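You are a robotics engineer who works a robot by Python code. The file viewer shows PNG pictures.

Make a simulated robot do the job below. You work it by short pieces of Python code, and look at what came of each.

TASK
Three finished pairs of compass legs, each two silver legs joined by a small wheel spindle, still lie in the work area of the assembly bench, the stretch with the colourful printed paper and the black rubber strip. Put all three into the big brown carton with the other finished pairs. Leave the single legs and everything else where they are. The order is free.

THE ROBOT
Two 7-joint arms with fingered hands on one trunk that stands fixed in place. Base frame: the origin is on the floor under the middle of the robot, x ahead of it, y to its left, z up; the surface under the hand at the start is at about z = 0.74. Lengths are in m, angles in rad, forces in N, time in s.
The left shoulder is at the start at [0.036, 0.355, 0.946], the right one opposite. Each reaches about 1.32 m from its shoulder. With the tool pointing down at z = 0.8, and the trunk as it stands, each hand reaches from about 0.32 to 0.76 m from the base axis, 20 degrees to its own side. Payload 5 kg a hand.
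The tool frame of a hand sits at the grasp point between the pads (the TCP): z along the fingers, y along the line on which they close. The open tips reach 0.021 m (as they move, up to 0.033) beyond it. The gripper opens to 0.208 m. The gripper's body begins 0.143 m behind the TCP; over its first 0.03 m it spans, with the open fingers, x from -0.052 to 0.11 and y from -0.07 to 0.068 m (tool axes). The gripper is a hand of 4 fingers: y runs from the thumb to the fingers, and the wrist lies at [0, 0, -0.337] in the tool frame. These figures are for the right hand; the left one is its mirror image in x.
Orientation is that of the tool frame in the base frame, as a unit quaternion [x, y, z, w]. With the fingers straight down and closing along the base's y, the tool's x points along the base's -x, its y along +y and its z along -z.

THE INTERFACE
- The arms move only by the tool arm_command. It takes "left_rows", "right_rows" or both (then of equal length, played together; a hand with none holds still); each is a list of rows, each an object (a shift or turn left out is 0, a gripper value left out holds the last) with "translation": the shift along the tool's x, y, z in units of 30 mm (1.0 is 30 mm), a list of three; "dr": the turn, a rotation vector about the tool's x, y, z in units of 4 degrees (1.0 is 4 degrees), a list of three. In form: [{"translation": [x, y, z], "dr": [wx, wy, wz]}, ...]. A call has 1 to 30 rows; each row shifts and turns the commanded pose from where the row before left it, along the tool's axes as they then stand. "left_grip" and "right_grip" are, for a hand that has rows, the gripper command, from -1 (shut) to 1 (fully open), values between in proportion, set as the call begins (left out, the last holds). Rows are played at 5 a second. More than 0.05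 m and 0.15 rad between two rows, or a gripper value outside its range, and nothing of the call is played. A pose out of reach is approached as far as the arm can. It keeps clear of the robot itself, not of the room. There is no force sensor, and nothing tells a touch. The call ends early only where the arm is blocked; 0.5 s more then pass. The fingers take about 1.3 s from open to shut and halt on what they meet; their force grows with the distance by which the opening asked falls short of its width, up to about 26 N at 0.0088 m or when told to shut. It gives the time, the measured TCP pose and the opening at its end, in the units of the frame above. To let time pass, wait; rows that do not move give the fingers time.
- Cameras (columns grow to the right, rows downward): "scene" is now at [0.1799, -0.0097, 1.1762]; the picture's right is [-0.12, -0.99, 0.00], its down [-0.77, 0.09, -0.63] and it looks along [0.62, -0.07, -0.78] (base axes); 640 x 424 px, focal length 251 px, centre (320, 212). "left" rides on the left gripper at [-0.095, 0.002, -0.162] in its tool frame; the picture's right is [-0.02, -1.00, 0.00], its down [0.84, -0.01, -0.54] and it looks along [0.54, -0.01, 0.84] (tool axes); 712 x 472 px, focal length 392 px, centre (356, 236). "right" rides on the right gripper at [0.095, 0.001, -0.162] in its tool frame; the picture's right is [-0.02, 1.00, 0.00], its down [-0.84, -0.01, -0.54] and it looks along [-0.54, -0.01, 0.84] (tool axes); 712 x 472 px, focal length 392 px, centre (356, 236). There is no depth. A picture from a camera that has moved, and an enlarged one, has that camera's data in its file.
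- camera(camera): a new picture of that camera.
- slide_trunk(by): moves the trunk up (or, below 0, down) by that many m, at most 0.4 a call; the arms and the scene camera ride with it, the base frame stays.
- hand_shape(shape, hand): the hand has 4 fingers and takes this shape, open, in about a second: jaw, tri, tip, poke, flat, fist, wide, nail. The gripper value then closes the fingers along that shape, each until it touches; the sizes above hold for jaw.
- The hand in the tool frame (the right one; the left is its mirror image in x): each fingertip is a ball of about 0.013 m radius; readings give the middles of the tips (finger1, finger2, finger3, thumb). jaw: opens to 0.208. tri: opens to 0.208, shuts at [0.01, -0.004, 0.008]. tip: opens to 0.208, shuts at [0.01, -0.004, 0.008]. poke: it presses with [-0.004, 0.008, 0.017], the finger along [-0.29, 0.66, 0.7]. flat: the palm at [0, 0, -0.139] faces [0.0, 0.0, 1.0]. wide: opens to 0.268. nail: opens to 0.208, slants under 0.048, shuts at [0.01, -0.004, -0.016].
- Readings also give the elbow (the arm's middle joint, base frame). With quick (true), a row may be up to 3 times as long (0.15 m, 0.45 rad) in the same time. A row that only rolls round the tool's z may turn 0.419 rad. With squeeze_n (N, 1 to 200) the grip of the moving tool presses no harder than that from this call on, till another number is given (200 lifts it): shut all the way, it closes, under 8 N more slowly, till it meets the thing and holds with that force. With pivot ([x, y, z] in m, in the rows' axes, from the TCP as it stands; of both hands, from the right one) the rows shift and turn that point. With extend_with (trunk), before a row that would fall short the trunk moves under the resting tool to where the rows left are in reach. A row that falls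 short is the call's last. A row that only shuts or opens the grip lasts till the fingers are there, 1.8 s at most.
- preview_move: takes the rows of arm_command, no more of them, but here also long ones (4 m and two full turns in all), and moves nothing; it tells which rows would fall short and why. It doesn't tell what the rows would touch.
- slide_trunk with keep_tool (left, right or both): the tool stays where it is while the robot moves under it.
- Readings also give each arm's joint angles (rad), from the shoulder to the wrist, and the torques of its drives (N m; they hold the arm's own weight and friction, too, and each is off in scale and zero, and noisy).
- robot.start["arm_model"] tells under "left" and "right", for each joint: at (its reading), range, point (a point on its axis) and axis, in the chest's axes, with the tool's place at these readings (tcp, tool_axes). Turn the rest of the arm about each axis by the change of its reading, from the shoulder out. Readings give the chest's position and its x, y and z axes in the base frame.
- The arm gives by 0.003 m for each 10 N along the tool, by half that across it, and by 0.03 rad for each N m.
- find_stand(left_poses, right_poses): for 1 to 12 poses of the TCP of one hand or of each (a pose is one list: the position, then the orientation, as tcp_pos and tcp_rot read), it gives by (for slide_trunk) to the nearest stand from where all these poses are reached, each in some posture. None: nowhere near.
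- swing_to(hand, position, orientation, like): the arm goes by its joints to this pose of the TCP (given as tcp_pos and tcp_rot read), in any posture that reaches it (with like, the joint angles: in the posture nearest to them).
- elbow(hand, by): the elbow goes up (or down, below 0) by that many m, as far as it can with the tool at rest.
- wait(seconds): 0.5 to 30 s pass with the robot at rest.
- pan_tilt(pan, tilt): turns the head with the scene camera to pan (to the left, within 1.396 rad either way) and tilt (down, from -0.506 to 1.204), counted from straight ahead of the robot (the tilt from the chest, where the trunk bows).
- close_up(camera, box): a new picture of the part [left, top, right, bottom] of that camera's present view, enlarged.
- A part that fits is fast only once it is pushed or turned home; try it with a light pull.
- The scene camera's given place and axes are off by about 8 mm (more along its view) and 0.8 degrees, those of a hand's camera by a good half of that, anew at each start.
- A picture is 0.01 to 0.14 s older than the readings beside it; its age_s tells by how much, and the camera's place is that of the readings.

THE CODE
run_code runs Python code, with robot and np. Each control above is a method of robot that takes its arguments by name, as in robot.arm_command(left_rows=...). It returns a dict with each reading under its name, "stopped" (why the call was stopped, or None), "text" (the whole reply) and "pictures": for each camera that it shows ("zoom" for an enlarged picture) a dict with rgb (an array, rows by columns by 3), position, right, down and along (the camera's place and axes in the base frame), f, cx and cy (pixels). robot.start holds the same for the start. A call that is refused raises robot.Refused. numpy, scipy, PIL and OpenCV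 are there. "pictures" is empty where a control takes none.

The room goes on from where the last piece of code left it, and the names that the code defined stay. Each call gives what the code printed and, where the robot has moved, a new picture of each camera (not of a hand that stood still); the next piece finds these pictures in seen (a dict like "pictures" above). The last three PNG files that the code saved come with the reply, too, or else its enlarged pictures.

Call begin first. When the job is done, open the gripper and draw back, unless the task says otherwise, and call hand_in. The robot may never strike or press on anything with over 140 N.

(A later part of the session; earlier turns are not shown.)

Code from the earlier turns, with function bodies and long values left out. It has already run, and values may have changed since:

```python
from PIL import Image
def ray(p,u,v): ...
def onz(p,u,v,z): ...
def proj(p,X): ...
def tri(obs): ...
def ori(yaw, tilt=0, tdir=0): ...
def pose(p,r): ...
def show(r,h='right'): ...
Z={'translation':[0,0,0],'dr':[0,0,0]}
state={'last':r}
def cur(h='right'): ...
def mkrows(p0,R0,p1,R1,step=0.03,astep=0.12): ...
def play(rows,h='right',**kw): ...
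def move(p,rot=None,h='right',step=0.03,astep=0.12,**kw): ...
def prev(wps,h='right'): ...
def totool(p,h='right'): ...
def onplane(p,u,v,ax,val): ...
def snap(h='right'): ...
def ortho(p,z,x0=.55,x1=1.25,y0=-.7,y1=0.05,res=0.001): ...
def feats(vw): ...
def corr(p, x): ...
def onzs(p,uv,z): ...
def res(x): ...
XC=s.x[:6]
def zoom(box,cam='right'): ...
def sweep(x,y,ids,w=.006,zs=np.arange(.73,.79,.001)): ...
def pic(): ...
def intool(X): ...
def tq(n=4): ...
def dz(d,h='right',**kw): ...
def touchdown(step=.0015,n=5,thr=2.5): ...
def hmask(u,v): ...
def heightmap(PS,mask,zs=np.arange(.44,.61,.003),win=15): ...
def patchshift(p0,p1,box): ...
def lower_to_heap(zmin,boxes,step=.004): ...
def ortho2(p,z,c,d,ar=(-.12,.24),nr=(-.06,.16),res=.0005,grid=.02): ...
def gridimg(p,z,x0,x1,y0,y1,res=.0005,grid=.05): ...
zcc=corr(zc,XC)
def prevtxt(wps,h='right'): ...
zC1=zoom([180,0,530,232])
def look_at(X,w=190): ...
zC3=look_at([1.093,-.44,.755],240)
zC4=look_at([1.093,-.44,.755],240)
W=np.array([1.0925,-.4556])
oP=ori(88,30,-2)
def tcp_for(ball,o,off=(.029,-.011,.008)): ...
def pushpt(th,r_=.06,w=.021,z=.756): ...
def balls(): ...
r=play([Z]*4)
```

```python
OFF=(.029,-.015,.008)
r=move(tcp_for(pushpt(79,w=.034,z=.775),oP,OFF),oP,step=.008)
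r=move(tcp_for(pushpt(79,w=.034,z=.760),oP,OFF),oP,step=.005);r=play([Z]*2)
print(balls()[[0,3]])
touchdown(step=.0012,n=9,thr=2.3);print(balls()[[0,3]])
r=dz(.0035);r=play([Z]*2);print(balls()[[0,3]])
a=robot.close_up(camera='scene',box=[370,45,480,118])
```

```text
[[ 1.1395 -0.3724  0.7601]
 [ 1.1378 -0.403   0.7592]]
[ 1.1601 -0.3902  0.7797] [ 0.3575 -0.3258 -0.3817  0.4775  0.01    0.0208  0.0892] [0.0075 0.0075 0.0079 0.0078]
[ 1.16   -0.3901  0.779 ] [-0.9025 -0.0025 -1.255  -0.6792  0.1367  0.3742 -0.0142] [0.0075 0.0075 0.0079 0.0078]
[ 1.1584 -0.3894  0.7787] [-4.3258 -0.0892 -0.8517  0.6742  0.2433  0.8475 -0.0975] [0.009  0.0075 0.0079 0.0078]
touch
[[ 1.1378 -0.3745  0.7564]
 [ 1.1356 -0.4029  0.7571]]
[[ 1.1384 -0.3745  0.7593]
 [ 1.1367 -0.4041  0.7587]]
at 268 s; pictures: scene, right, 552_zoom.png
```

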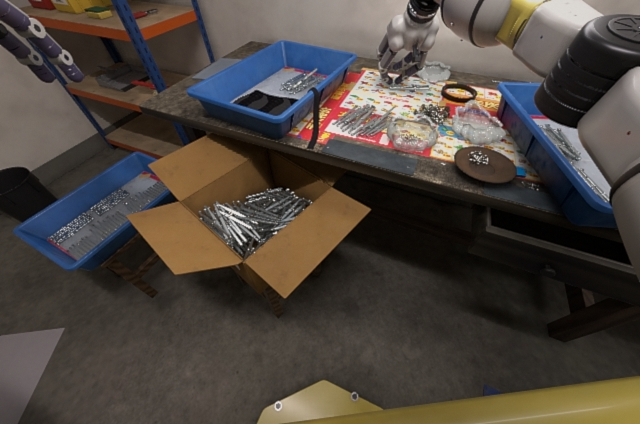

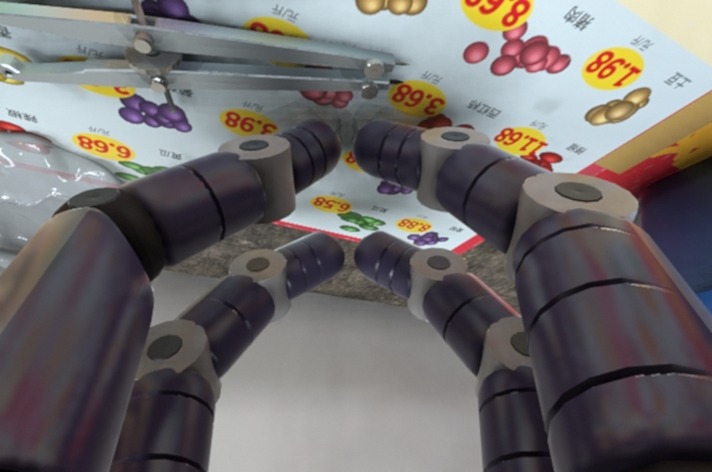

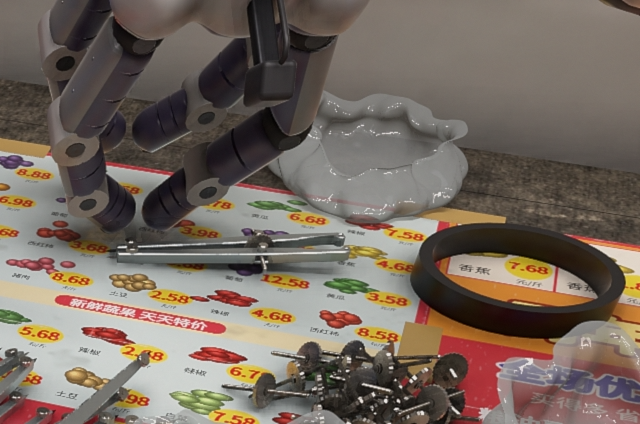

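```python
def path(ps,o,step=.005):
    p0,R0=cur();rows=[]
    for p in ps:
        rows+=mkrows(p0,R0,p,o,step);p0,R0=np.array(p),o
    return play(rows)
zb_=.758
r=path([tcp_for(pushpt(79,.052,.024,zb_),oP,OFF)]+[tcp_for(pushpt(t,.052,.020,zb_),oP,OFF) for t in [82,90,98,106,114]],oP)
r=play([Z]*2);show(r);print(balls()[[0,3]])
a=robot.close_up(camera='scene',box=[370,45,480,118])
```

```text
t 271.2 stopped None pos [1.1111, -0.3861, 0.7786] rot [0.016, 0.966, -0.004, 0.259] open 0.005
 tips [[0.0292, 0.015, 0.0082], [-0.0296, 0.0148, 0.0075], [-0.0288, -0.0154, 0.0079], [0.0294, -0.0152, 0.008]] 
 q [1.808, 0.456, -1.67, 0.901, -1.684, 1.187, 2.086] elbow [0.5024, -0.5469, 1.0281]
[[ 1.0904 -0.3704  0.7569]
 [ 1.0892 -0.4006  0.757 ]]
at 271 s; pictures: scene, right, 556_zoom.png
```

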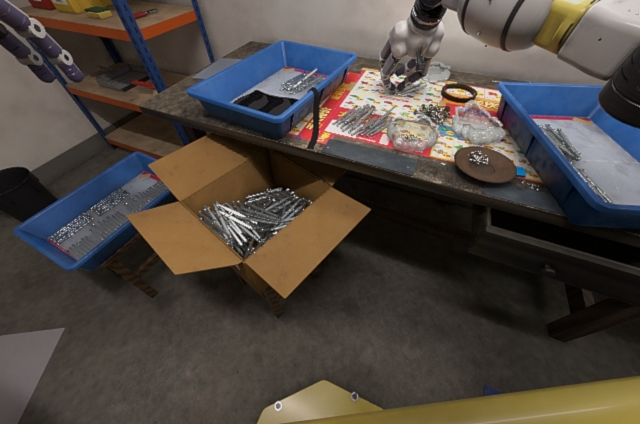

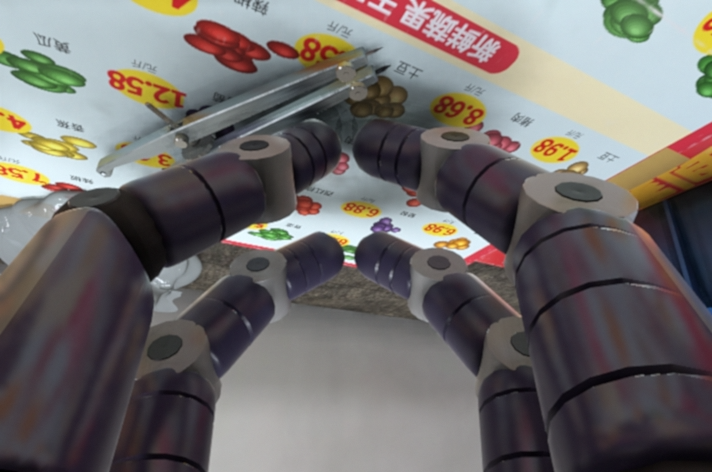

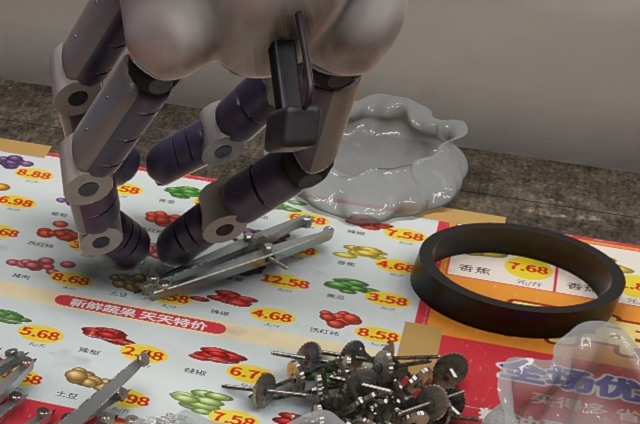

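```python
p=corr(seen['right'],XC);print(onz(p,181,141,.7555),onz(p,351,84,.75))
zb_=.7588
r=path([tcp_for(pushpt(t,.052,.020,zb_),oP,OFF) for t in [122,130,138,146,154,162,169]],oP)
r=play([Z]*2);print(balls()[[0,3]])
r=move(cur()[0]+[0,.008,0],oP,step=.004)
r=move(cur()[0]+[0,0,.04],oP,step=.01)
r=move([1.06,-.445,.83],ori(82,18,-8),step=.015);r=play([Z],right_grip=-0.55);r=play([Z]*3);show(r)
a=robot.close_up(camera='scene',box=[370,55,480,128])
```

```text
[ 1.0819 -0.4561  0.7555] [ 1.0592 -0.3813  0.75  ]
[[ 1.0452 -0.3942  0.7577]
 [ 1.044  -0.4244  0.7578]]
t 279.7 stopped None pos [1.0608, -0.4467, 0.8309] rot [0.069, 0.986, -0.015, 0.153] open 0.0469
 tips [[0.0298, 0.0361, 0.0077], [-0.0298, 0.0349, 0.0081], [-0.0287, -0.0354, 0.0075], [0.0283, -0.0368, 0.0078]] 
 q [1.885, 0.398, -1.676, 0.668, -1.55, 1.47, 1.976] elbow [0.5074, -0.5171, 1.0657]
at 280 s; pictures: scene, right, 565_zoom.png
```

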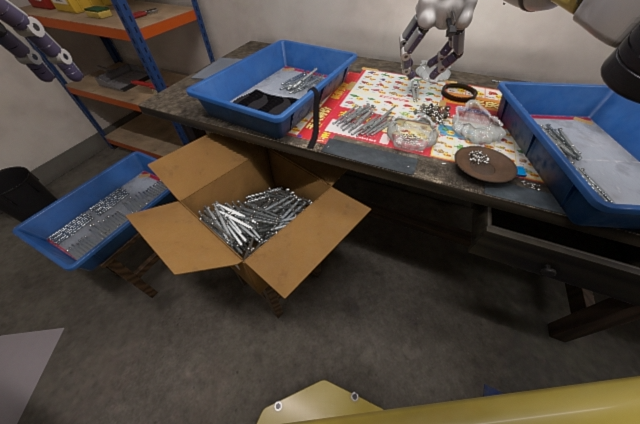

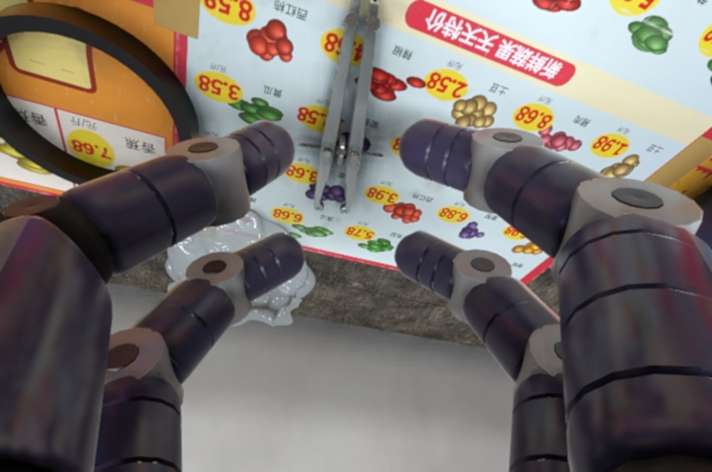

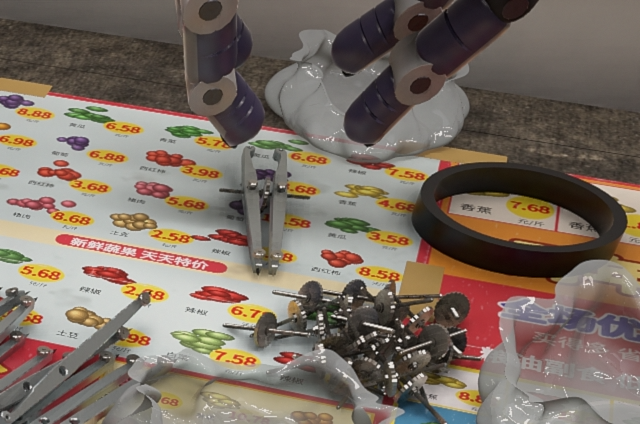

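```python
p=corr(seen['right'],XC)
wC=onz(p,342,149,.7555);hC=onz(p,332,208,.757);kC=onz(p,364,20,.75);print(wC,hC,kC)
aC=(kC-hC)[:2];aC/=np.linalg.norm(aC);thC=np.degrees(np.arctan2(aC[1],aC[0]))%360;print(thC)
oD=ori(thC-90,19,thC-180);MID=(.029,0,.008)
pp=wC[:2]+.022*aC
r=play([Z],right_grip=-0.62)
r=move(tcp_for([*pp,.79],oD,MID),oD,step=.012)
r=move(tcp_for([*pp,.772],oD,MID),oD,step=.006);r=play([Z]*3);show(r);print(balls())
a=robot.close_up(camera='scene',box=[370,55,480,128])
```

```text
[ 1.0795 -0.4554  0.7555] [ 1.1295 -0.4716  0.757 ] [ 1.008 -0.432  0.75 ]
161.96213853698376
t 283.3 stopped None pos [1.0836, -0.4557, 0.7891] rot [0.152, 0.975, -0.028, 0.162] open 0.0401
 tips [[0.0286, 0.0316, 0.0076], [-0.0282, 0.0327, 0.0075], [-0.0286, -0.032, 0.0083], [0.0289, -0.033, 0.0078]] 
 q [1.84, 0.351, -1.702, 0.595, -1.59, 1.415, 2.124] elbow [0.516, -0.4966, 1.0418]
[[ 1.0698 -0.4182  0.7725]
 [ 1.1213 -0.4334  0.791 ]
 [ 1.1022 -0.4952  0.7907]
 [ 1.0499 -0.4796  0.7725]]
at 283 s; pictures: scene, right, 571_zoom.png
```

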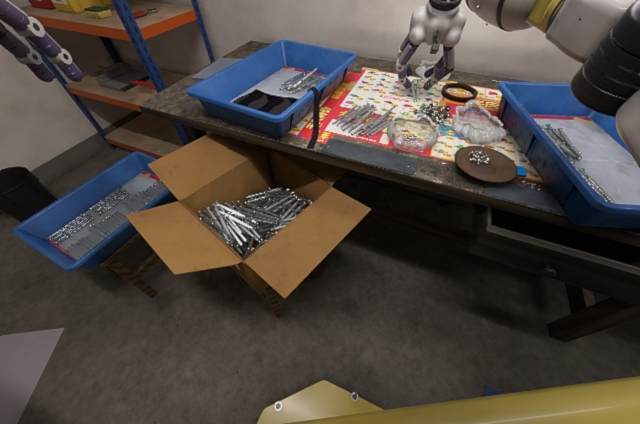

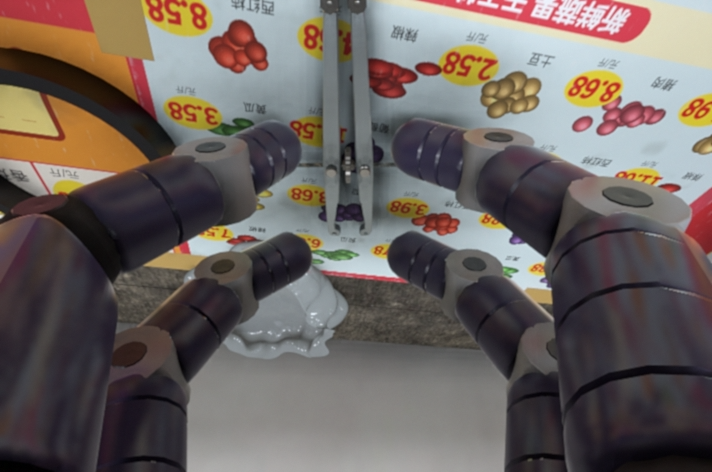

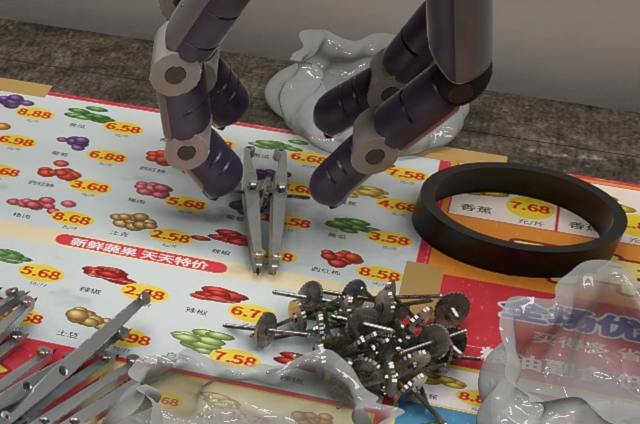

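```python
r=move(tcp_for([*pp,.760],oD,MID),oD,step=.005);r=play([Z]*2)
touchdown(step=.0012,n=8,thr=2.0);print(balls()[[0,3]])
r=dz(.002);r=play([Z]);print(balls()[[0,3]])
r=play([Z],right_grip=-0.88,squeeze_n=4);r=play([Z]*4);show(r)
Image.fromarray(pic()['rgb']).save('d.png')
r=move(cur()[0]+[0,.02,0.0005],step=.004);r=play([Z]*2);show(r);print(balls()[[0,3]])
a=robot.close_up(camera='scene',box=[370,55,480,128]);Image.fromarray(a['pictures']['zoom']['rgb']).save('s.png')
```

```text
[ 1.0809 -0.4549  0.7756] [ 0.46   -0.8092  0.3783  0.0975  0.1158  0.0183 -0.0117] [0.0076 0.0075 0.0083 0.0078]
[ 1.0815 -0.4566  0.7744] [-0.29   -0.3858 -0.0683  0.1075  0.0392 -0.0717  0.0717] [0.0076 0.0075 0.0083 0.0078]
[ 1.0813 -0.4563  0.7743] [-1.5767  0.0775 -0.7583  0.3775  0.1792  0.1183 -0.025 ] [0.0078 0.0075 0.0083 0.0078]
[ 1.0804 -0.4551  0.7748] [-5.7467  0.0475 -1.2683  1.0042  0.2825  0.715  -0.0483] [0.0094 0.0075 0.0083 0.0079]
touch
[[ 1.0678 -0.4173  0.7567]
 [ 1.0459 -0.4779  0.7573]]
[[ 1.0674 -0.4173  0.7578]
 [ 1.0465 -0.4781  0.7575]]
t 295.5 stopped None pos [1.0802, -0.4549, 0.7746] rot [0.157, 0.973, -0.027, 0.166] open 0.0147
 tips [[0.029, 0.0199, 0.0085], [-0.0286, 0.0159, 0.0069], [-0.0292, -0.0167, 0.0075], [0.0291, -0.0202, 0.0086]] 
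 q [1.829, 0.379, -1.705, 0.649, -1.599, 1.396, 2.164] elbow [0.5172, -0.5082, 1.0354]
t 297.6 stopped None pos [1.0813, -0.4362, 0.7746] rot [0.155, 0.973, -0.028, 0.166] open 0.0142
 tips [[0.0288, 0.0188, 0.0086], [-0.029, 0.0138, 0.0064], [-0.0293, -0.014, 0.0074], [0.0291, -0.0202, 0.0086]] 
 q [1.829, 0.36, -1.707, 0.653, -1.602, 1.4, 2.187] elbow [0.5199, -0.5014, 1.0374]
[[ 1.064  -0.4108  0.7569]
 [ 1.0516 -0.4478  0.7569]]
at 298 s; pictures: scene, right, d.png, s.png
```

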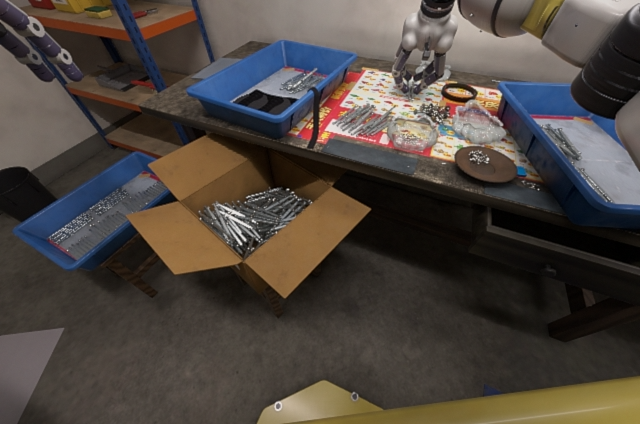

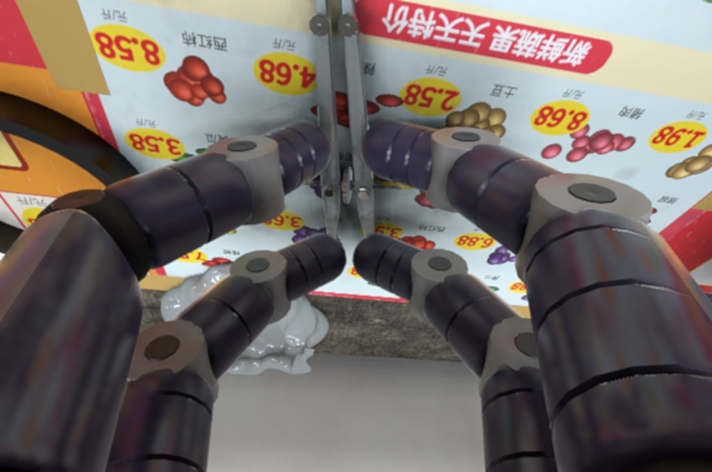

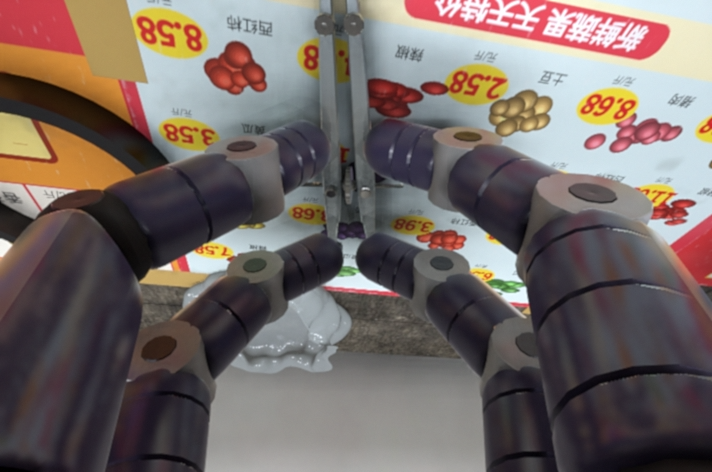

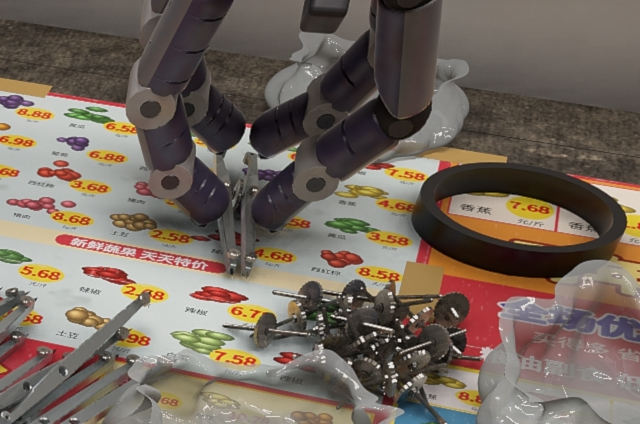

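```python
oE=ori(172-90,19,172-180)
r=move(tcp_for([1.052,-.385,.758],oE,MID),oE,step=.005,astep=.02);r=play([Z]*2)
r=move(tcp_for([1.035,-.382,.758],oE,MID),oE,step=.005);r=play([Z]*2);show(r);print(balls()[[0,3]])
a=robot.close_up(camera='scene',box=[355,60,465,133])
```

```text
t 302.2 stopped None pos [1.0601, -0.3854, 0.7734] rot [0.067, 0.984, -0.009, 0.165] open 0.0129
 tips [[0.0287, 0.0192, 0.008], [-0.0288, 0.0199, 0.0078], [-0.0293, -0.019, 0.008], [0.0296, -0.0194, 0.0094]] 
 q [1.834, 0.412, -1.681, 0.827, -1.585, 1.389, 2.128] elbow [0.5096, -0.5276, 1.0377]
[[ 1.0384 -0.363   0.7566]
 [ 1.0328 -0.4012  0.7548]]
at 302 s; pictures: scene, right, 608_zoom.png
```

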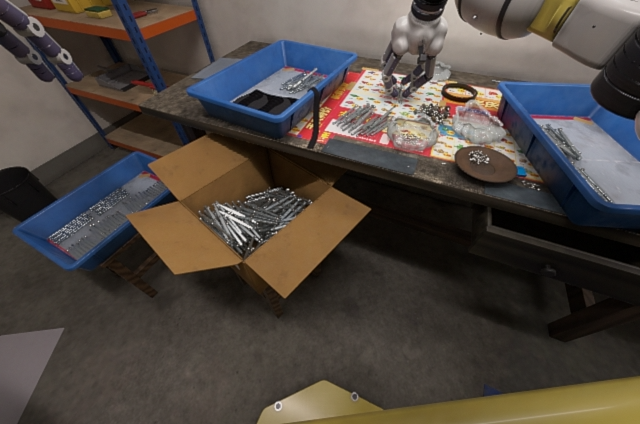

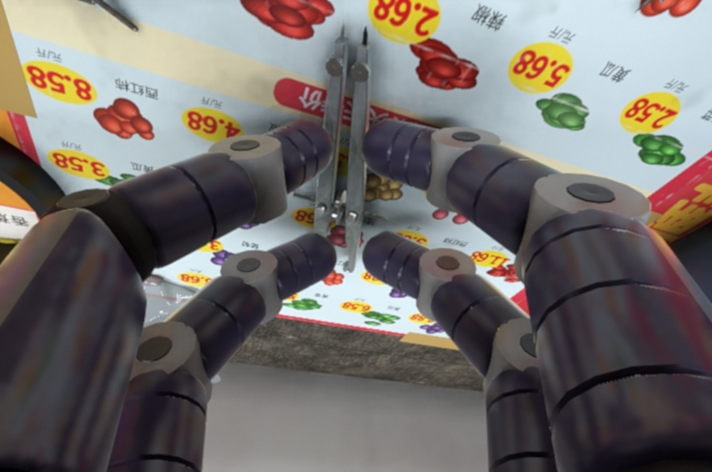

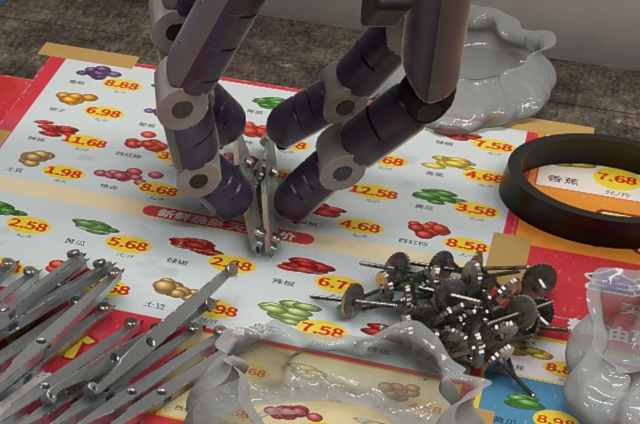

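```python
r=play([Z]*2,right_grip=-0.6);r=play([Z]*2)
r=move(cur()[0]+[0,0,.04],oE,step=.008);r=play([Z]*3);show(r)
z1=zoom([230,20,470,260])
a=robot.close_up(camera='scene',box=[355,60,465,133])
```

```text
t 306.8 stopped None pos [1.0599, -0.3858, 0.8129] rot [0.069, 0.984, -0.008, 0.165] open 0.0418
 tips [[0.0286, 0.0345, 0.0089], [-0.0289, 0.0322, 0.0076], [-0.0295, -0.0331, 0.0078], [0.0303, -0.0335, 0.0094]] 
 q [1.868, 0.393, -1.667, 0.785, -1.574, 1.429, 2.101] elbow [0.5078, -0.5168, 1.0565]
at 307 s; pictures: scene, right, 614_zoom.png, 615_zoom.png
```

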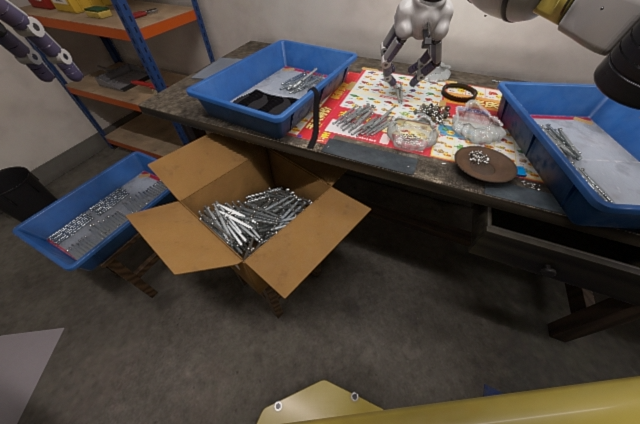

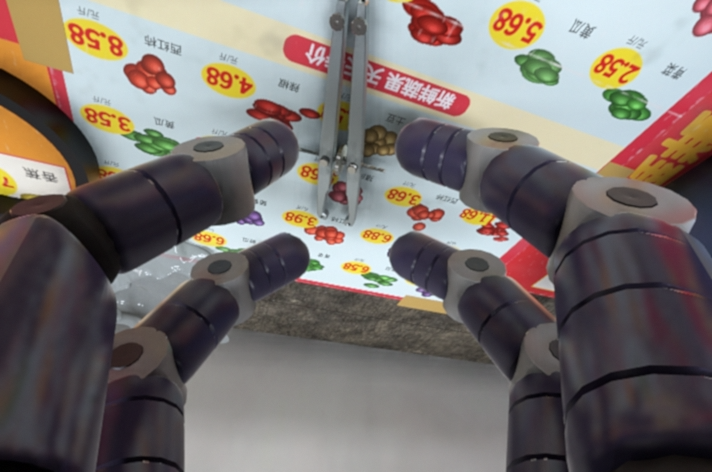

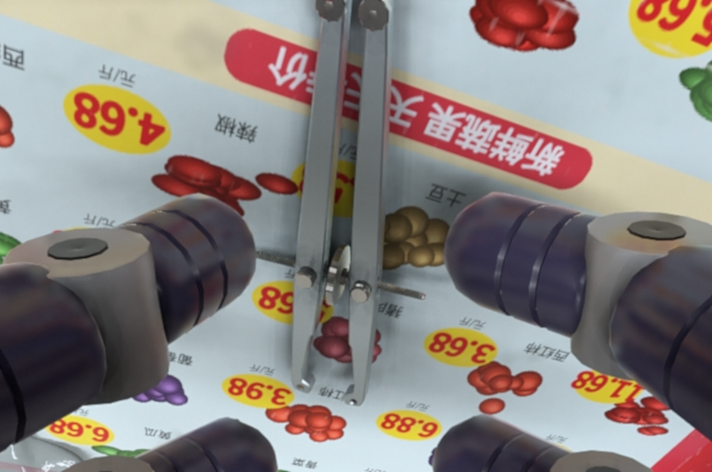

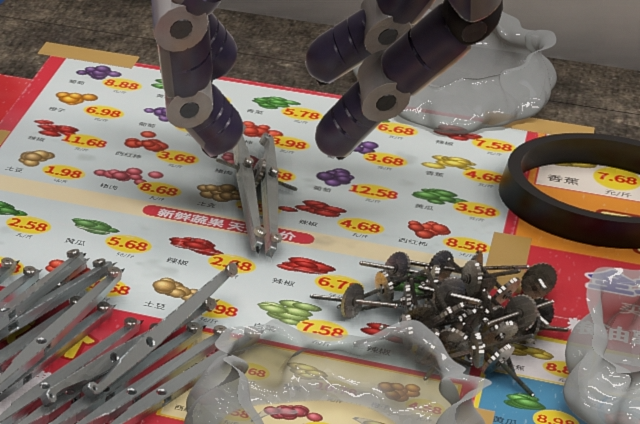

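```python
wC=onz(z1,337,283,.753);hC=onz(z1,329,394,.756);kC=onz(z1,352,10,.75);print(wC,hC,kC)
aC=(kC-hC)[:2];aC/=np.linalg.norm(aC);thC=np.degrees(np.arctan2(aC[1],aC[0]))%360;print(thC)
oD=ori(thC-90,25,thC-180)
pp=wC[:2]-.026*aC
r=move(tcp_for([*pp,.79],oD,MID),oD,step=.012)
r=move(tcp_for([*pp,.770],oD,MID),oD,step=.006);r=play([Z]*3);show(r);print(balls())
a=robot.close_up(camera='scene',box=[355,55,465,128])
```

```text
[ 1.0788 -0.3928  0.753 ] [ 1.1257 -0.4039  0.756 ] [ 1.0025 -0.376   0.75  ]
167.26730731682312
t 310.6 stopped None pos [1.128, -0.4023, 0.7892] rot [0.109, 0.97, -0.025, 0.215] open 0.042
 tips [[0.0286, 0.0345, 0.0089], [-0.0289, 0.0322, 0.0076], [-0.0295, -0.0331, 0.0078], [0.0303, -0.0335, 0.0094]] 
 q [1.817, 0.274, -1.682, 0.541, -1.635, 1.304, 2.075] elbow [0.5281, -0.4542, 1.0328]
[[ 1.1141 -0.3638  0.769 ]
 [ 1.1638 -0.3774  0.7945]
 [ 1.1499 -0.4412  0.7947]
 [ 1.0976 -0.4298  0.7679]]
at 311 s; pictures: scene, right, 620_zoom.png
```

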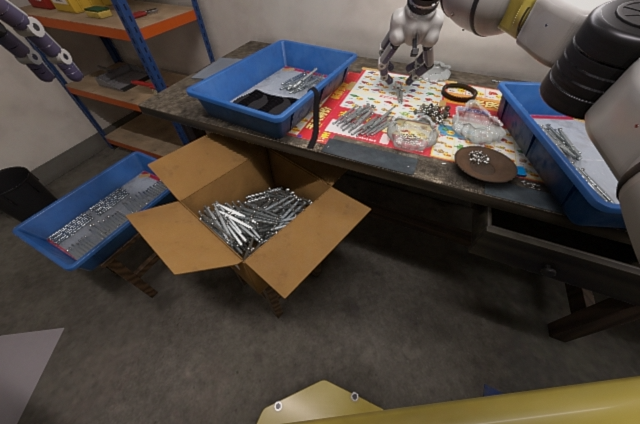

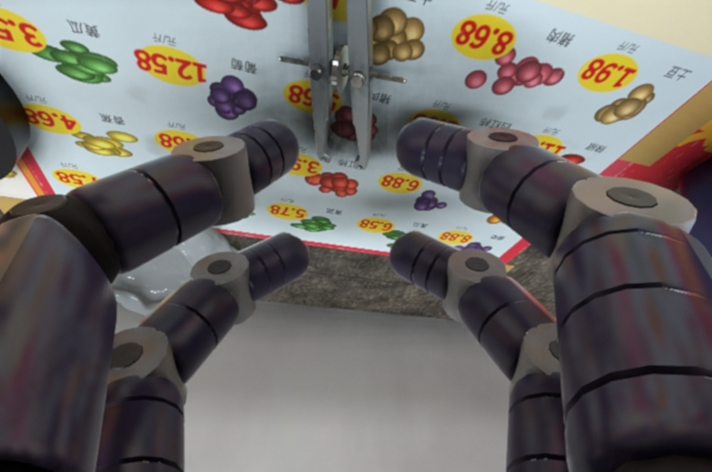

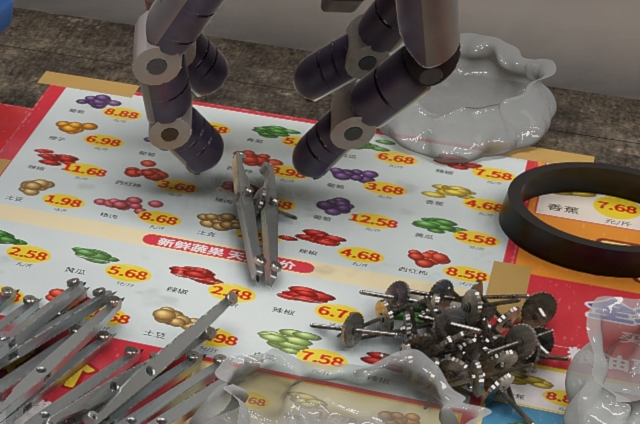

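```python
nC=np.array([aC[1],-aC[0]])  # toward +y
pp2=pp-.003*nC+.002*aC
r=move(tcp_for([*pp2,.7585],oD,MID),oD,step=.004);r=play([Z]*2);print(balls()[[0,3]])
r=play([Z],right_grip=-1,squeeze_n=4);r=play([Z]*4);show(r)
r=move(tcp_for([*(pp2+.025*aC),.7585],oD,MID),oD,step=.004);r=play([Z]*2);show(r);print(balls()[[0,3]])
a=robot.close_up(camera='scene',box=[355,60,465,133])
```

```text
[[ 1.1099 -0.3686  0.7581]
 [ 1.0941 -0.4347  0.7572]]
t 314.8 stopped None pos [1.1241, -0.4067, 0.7788] rot [0.104, 0.97, -0.025, 0.217] open 0.0116
 tips [[0.0288, 0.0189, 0.007], [-0.0288, 0.0096, 0.008], [-0.0287, -0.0127, 0.0082], [0.0299, -0.0187, 0.0069]] 
 q [1.81, 0.305, -1.686, 0.597, -1.642, 1.292, 2.094] elbow [0.524, -0.4768, 1.0291]
t 317.4 stopped None pos [1.0987, -0.4003, 0.7781] rot [0.11, 0.97, -0.024, 0.214] open 0.0076
 tips [[0.029, 0.0177, 0.0076], [-0.0283, 0.0085, 0.0097], [-0.0291, -0.0131, 0.0083], [0.0292, -0.0173, 0.007]] 
 q [1.833, 0.386, -1.726, 0.782, -1.639, 1.293, 2.211] elbow [0.5106, -0.5114, 1.042]
[[ 1.0801 -0.3779  0.759 ]
 [ 1.0719 -0.4119  0.7595]]
at 317 s; pictures: scene, right, 628_zoom.png
```

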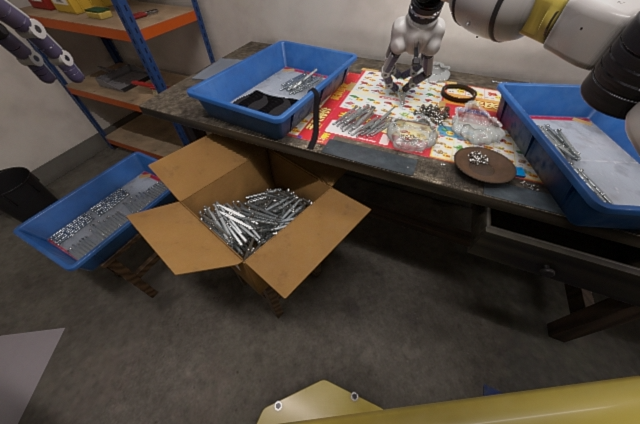

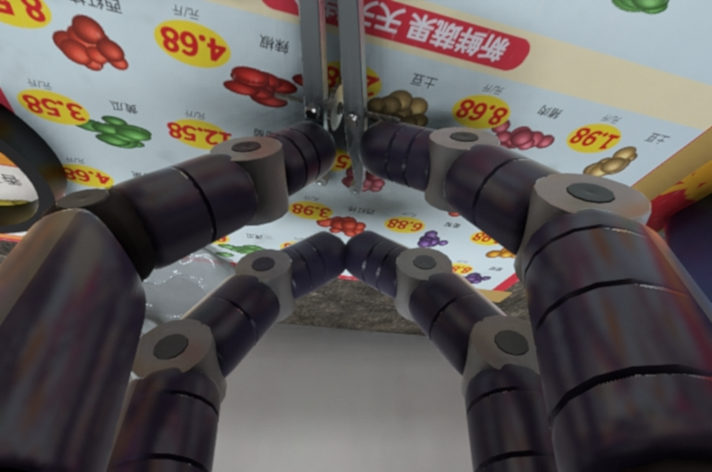

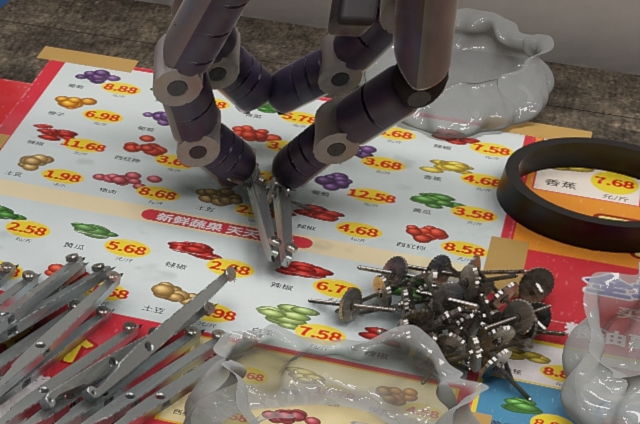

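```python
p=corr(seen['right'],XC);w_=onz(p,335,113,.753);k_=onz(p,330,5,.748);print(w_,k_)
zs_=a['pictures']['zoom']
for n,uv,z in [('C knobs',(282,252),.75),('C needle',(285,270),.744),('leg knob',(231,272),.757),('rod',(311,301),.748),('rod2',(360,267),.755),('wheel',(350,303),.75)]: print(n,onz(zs_,*uv,z))
b0=balls()[[0,3]].mean(0)
r=move(tcp_for([b0[0]-.028,b0[1]+.012,.758],oD,MID),oD,step=.004);r=play([Z]*2);show(r);print(balls()[[0,3]])
a=robot.close_up(camera='scene',box=[355,60,465,133])
```

```text
[ 1.0596 -0.3959  0.753 ] [ 1.0198 -0.3865  0.748 ]
C knobs [ 0.9575 -0.3848  0.75  ]
C needle [ 0.9482 -0.3851  0.744 ]
leg knob [ 0.9267 -0.3431  0.757 ]
rod [ 0.9068 -0.3852  0.748 ]
rod2 [ 0.927  -0.4189  0.755 ]
wheel [ 0.8988 -0.4043  0.75  ]
t 319.8 stopped None pos [1.0706, -0.3883, 0.7788] rot [0.109, 0.97, -0.024, 0.215] open 0.0077
 tips [[0.0292, 0.0171, 0.0069], [-0.0283, 0.0085, 0.0097], [-0.0291, -0.0131, 0.0083], [0.0292, -0.0176, 0.0072]] 
 q [1.852, 0.447, -1.737, 0.942, -1.66, 1.304, 2.311] elbow [0.4994, -0.5437, 1.0459]
[[ 1.0514 -0.3664  0.7602]
 [ 1.0439 -0.4003  0.7599]]
at 320 s; pictures: scene, right, 632_zoom.png
```

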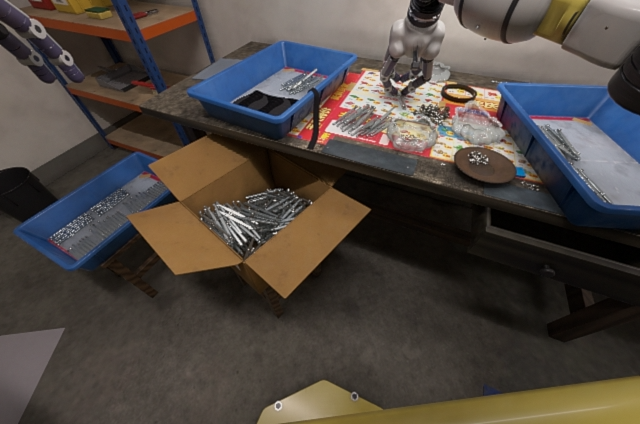

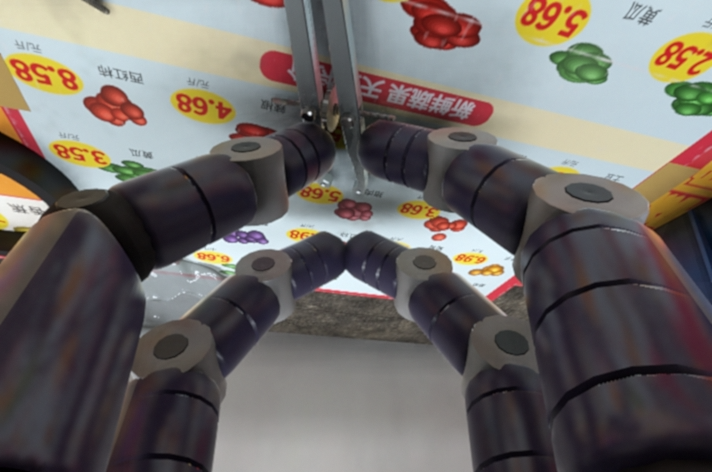

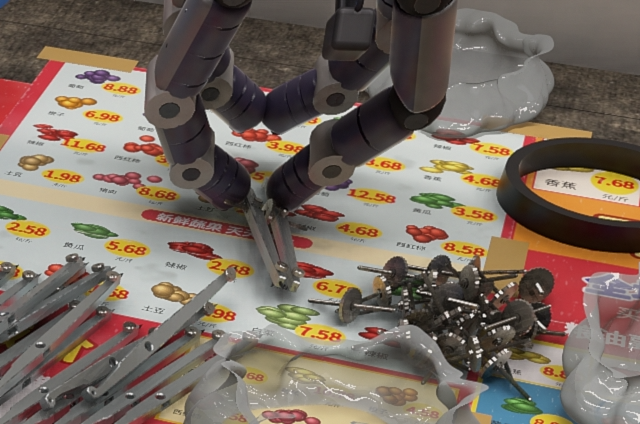

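```python
r=play([Z]*2,right_grip=-0.6);r=play([Z]*2)
r=move(cur()[0]+[0,0,.035],oD,step=.008)
r=move([1.02,-.387,.815],ori(88,10,-2),step=.015);r=play([Z]*2)
r=robot.hand_shape(shape='nail',hand='right');state['last']=r
r=play([Z],right_grip=-0.6);r=play([Z]*3);show(r)
z1=zoom([200,0,500,300])
a=robot.close_up(camera='scene',box=[355,60,465,133])
```

```text
t 330.3 stopped None pos [1.0194, -0.3875, 0.8159] rot [0.016, 0.996, 0.0, 0.089] open 0.0412
 tips [[0.0292, 0.0339, -0.0163], [-0.0291, 0.033, -0.0146], [-0.0296, -0.0341, -0.0162], [0.0283, -0.0339, -0.0144]] 
 q [1.874, 0.368, -1.665, 0.702, -1.48, 1.574, 1.934] elbow [0.5109, -0.5036, 1.0652]
at 330 s; pictures: scene, right, 642_zoom.png, 643_zoom.png
```

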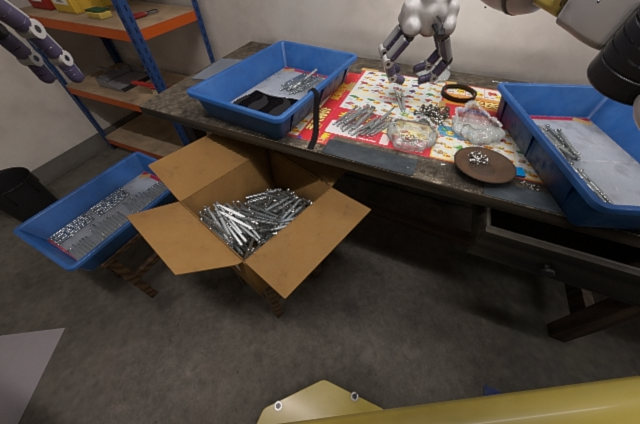

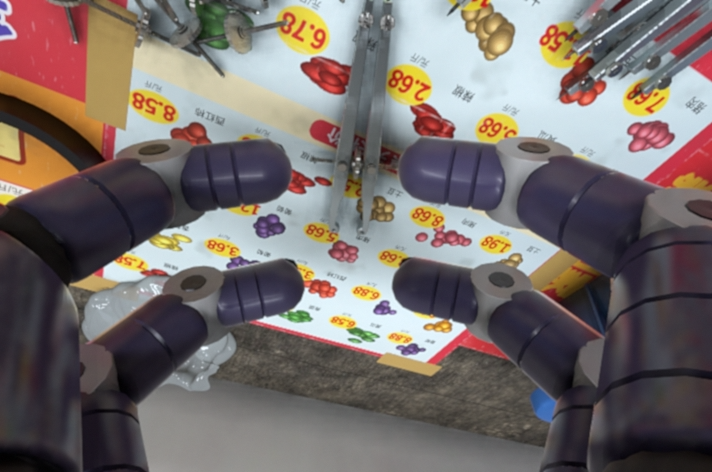

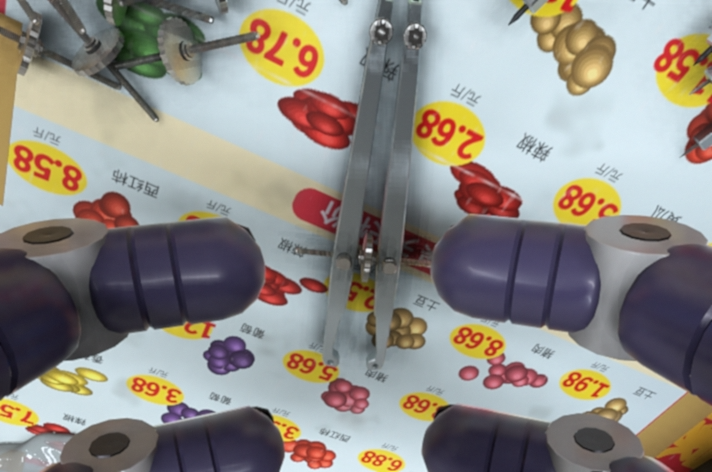

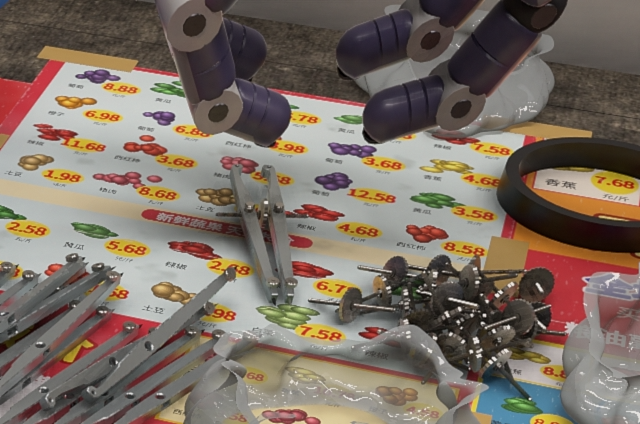

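```python
wC=(onz(z1,343,264,.7555)+onz(z1,390,268,.7555))/2;hC=onz(z1,353,366,.757);kC=onz(z1,397,33,.75);print(wC,hC,kC)
aC=(kC-hC)[:2];aC/=np.linalg.norm(aC);thC=np.degrees(np.arctan2(aC[1],aC[0]))%360;print(thC)
gC=wC[:2]+.008*aC
for t in [1,2,3,4,5,6]:
    oG=ori(thC-90,t,thC-180)
    print(t,prevtxt([([*gC,.78],oG),([*gC,.736],oG)])[:200].split('\n')[0])
zC5=zoom([290,110,430,250])
```

```text
[ 1.0308 -0.3836  0.7555] [ 1.0807 -0.3914  0.757 ] [ 0.9522 -0.3715  0.75  ]
171.22677173808657
1 right hand would fall short: row 1, 2 (row 1: the arm is stretched; short by 0.009 m and 0.052 rad; no clear posture reaches the last pose from here; it does with the tool turned by [-0.035, -0.262, 0
2 right hand would fall short: row 1 (row 1: the arm is stretched; short by 0.006 m and 0.035 rad; the last pose is in reach with the trunk moved by -0.05 m; with extend_with the robot looks for a place
3 every row is in reach
4 every row is in reach
5 every row is in reach
6 every row is in reach
at 330 s; pictures: scene, 651_zoom.png
```

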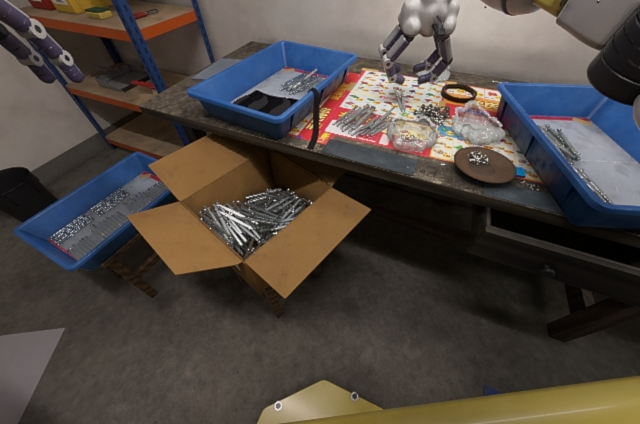

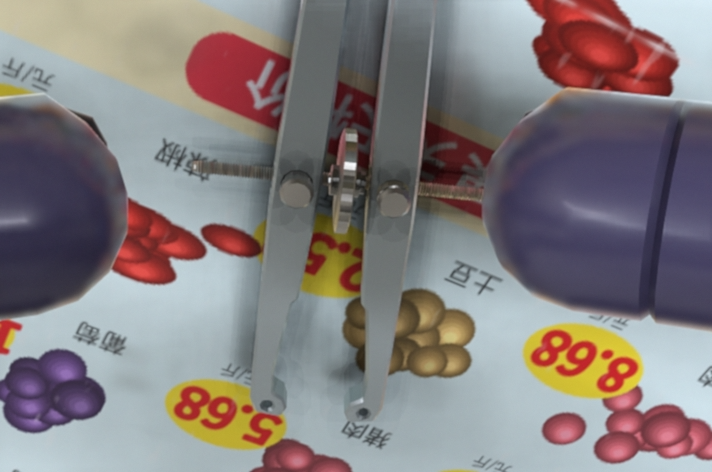

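```python
print(state['last']['chest position'],state['last']['chest axes'])
r=robot.slide_trunk(by=-0.05,keep_tool='both');state['last']=r;show(r);print(r['chest position'],r['chest axes'],r['left_tcp_pos'])
for t in [0,1,2,3]:
    oG=ori(thC-90,t,thC-180)
    print(t,prevtxt([([*gC,.775],ori(thC-90,t+2,thC-180)),([*gC,.736],oG)])[:260].split('\n')[0])
```

```text
[0.0159, -0.0004, 0.9519] [[0.9982, 0.0, -0.0605], [0.0, 1.0, 0.0], [0.0605, 0.0, 0.9982]]
t 331.8 stopped None pos [1.0188, -0.3873, 0.8169] rot [0.016, 0.996, 0.0, 0.088] open 0.0412
 tips [[0.0292, 0.0339, -0.0163], [-0.0291, 0.033, -0.0146], [-0.0296, -0.0341, -0.0162], [0.0283, -0.0339, -0.0144]] 
 q [1.963, 0.353, -1.66, 0.668, -1.466, 1.63, 1.918] elbow [0.5161, -0.4949, 1.039]
[0.0244, -0.0002, 0.9003] [[0.9953, 0.0, -0.0969], [0.0, 1.0, 0.0], [0.0969, 0.0, 0.9953]] [0.6595, 0.4676, 0.9692]
0 right hand would fall short: row 1, 2 (row 1: the arm is stretched; short by 0.008 m and 0.035 rad; no clear posture reaches the last pose from here; it does with the tool turned by [-0.035, -0.262, 0.0] rad about the base axes; with extend_with the robot look
1 right hand would fall short: row 2 (row 2: the arm is stretched; short by 0.029 m and 0.035 rad; no clear posture reaches the last pose from here; it does with the tool turned by [-0.035, -0.262, 0.0] rad about the base axes; with extend_with the robot looks f
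2 every row is in reach
3 every row is in reach
at 332 s; pictures: scene
```

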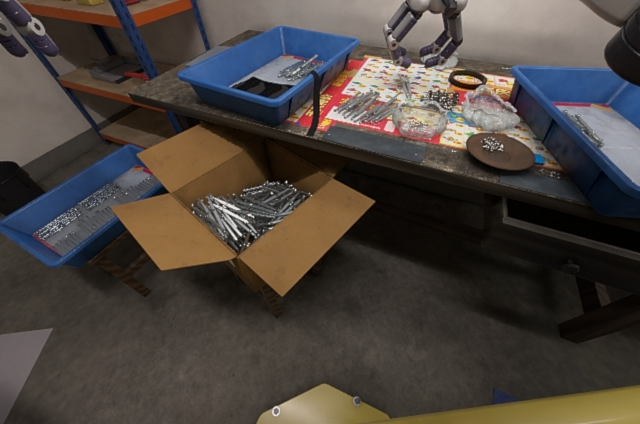

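```python
oG=ori(thC-90,3,thC-180)
r=move([*gC,.785],ori(thC-90,6,thC-180),step=.008,astep=.02)
r=move([*gC,.762],ori(thC-90,4,thC-180),step=.005,astep=.01);r=play([Z]*3);show(r)
z1=zoom([200,0,500,350])
a=robot.close_up(camera='scene',box=[360,45,470,118])
```

```text
t 335.9 stopped None pos [1.0224, -0.379, 0.7628] rot [0.073, 0.997, -0.006, 0.035] open 0.0412
 tips [[0.0292, 0.0339, -0.0163], [-0.0291, 0.033, -0.0146], [-0.0296, -0.0341, -0.0162], [0.0283, -0.0339, -0.0144]] 
 q [1.894, 0.197, -1.679, 0.372, -1.461, 1.689, 1.888] elbow [0.5388, -0.4225, 1.0055]
at 336 s; pictures: scene, right, 662_zoom.png, 663_zoom.png
```

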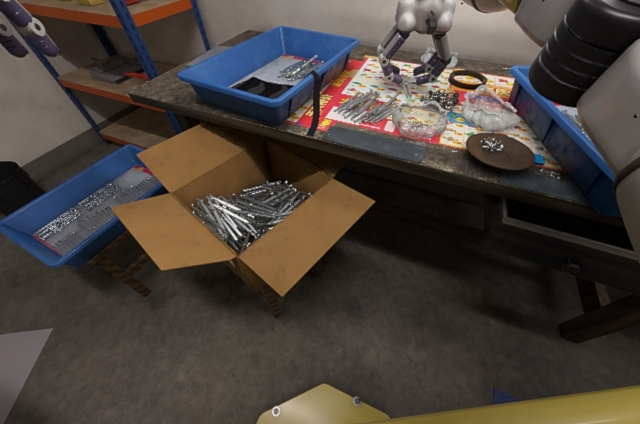

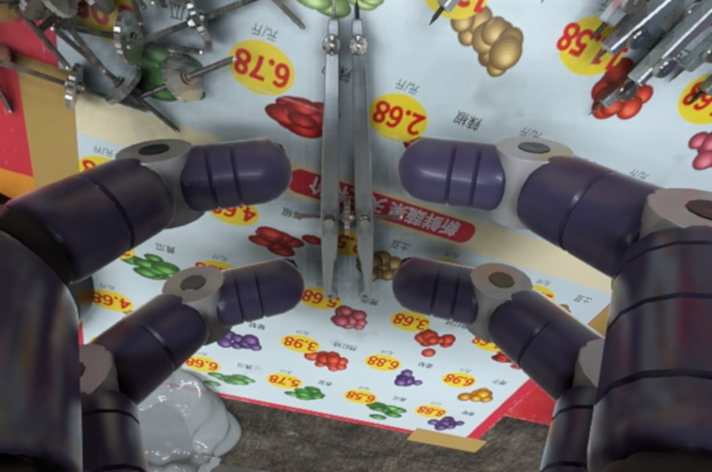

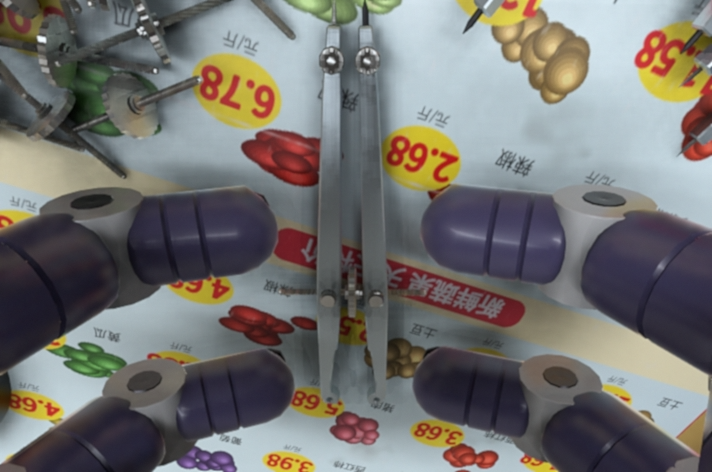

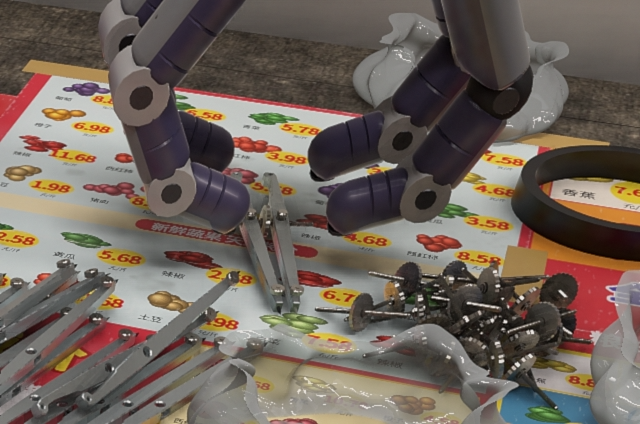

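```python
P=cur()[0]
r=move([P[0]+.001,P[1],.745],oG,step=.005,astep=.005);r=play([Z]*2);show(r)
ok=touchdown(step=.0011,n=10,thr=2.0)
Image.fromarray(pic()['rgb']).save('d.png')
```

```text
t 338.0 stopped None pos [1.0248, -0.3814, 0.7449] rot [0.079, 0.996, -0.001, 0.026] open 0.0412
 tips [[0.0292, 0.0339, -0.0163], [-0.0291, 0.033, -0.0146], [-0.0296, -0.0341, -0.0162], [0.0283, -0.0339, -0.0144]] 
 q [1.869, 0.159, -1.677, 0.281, -1.457, 1.691, 1.848] elbow [0.5463, -0.3988, 0.9976]
[ 1.0249 -0.3823  0.7444] [-0.1342 -0.7708  0.0883  0.7125 -0.0725 -0.01   -0.0817] [-0.0163 -0.0146 -0.0162 -0.0144]
[ 1.0251 -0.3817  0.7427] [ 0.2292  0.0825  0.055  -0.4308  0.0142 -0.23   -0.1383] [-0.0163 -0.0146 -0.0162 -0.0144]
[ 1.0254 -0.3828  0.7412] [ 0.4225 -0.1942  1.195   1.2492  0.0142 -0.1133 -0.005 ] [-0.0163 -0.0146 -0.0162 -0.0144]
[ 1.0246 -0.382   0.741 ] [ 0.3825 -0.5442  1.0117  0.8792  0.0342 -0.0133 -0.0617] [-0.0163 -0.0146 -0.0162 -0.0144]
[ 1.0238 -0.3817  0.7399] [ 0.2792 -0.8975  0.715   0.2225 -0.0992 -0.0467 -0.0883] [-0.0163 -0.0146 -0.0162 -0.0144]
[ 1.0241 -0.3815  0.7383] [-1.3442 -0.7242  1.055   0.4792 -0.0492  0.0033 -0.1017] [-0.0163 -0.0146 -0.0162 -0.0156]
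[ 1.0236 -0.3817  0.7385] [-3.5508 -1.4808 -0.0317  0.9725  0.0175  0.3833 -0.065 ] [-0.0159 -0.0146 -0.0162 -0.0146]
touch
at 349 s; pictures: scene, right, d.png
```

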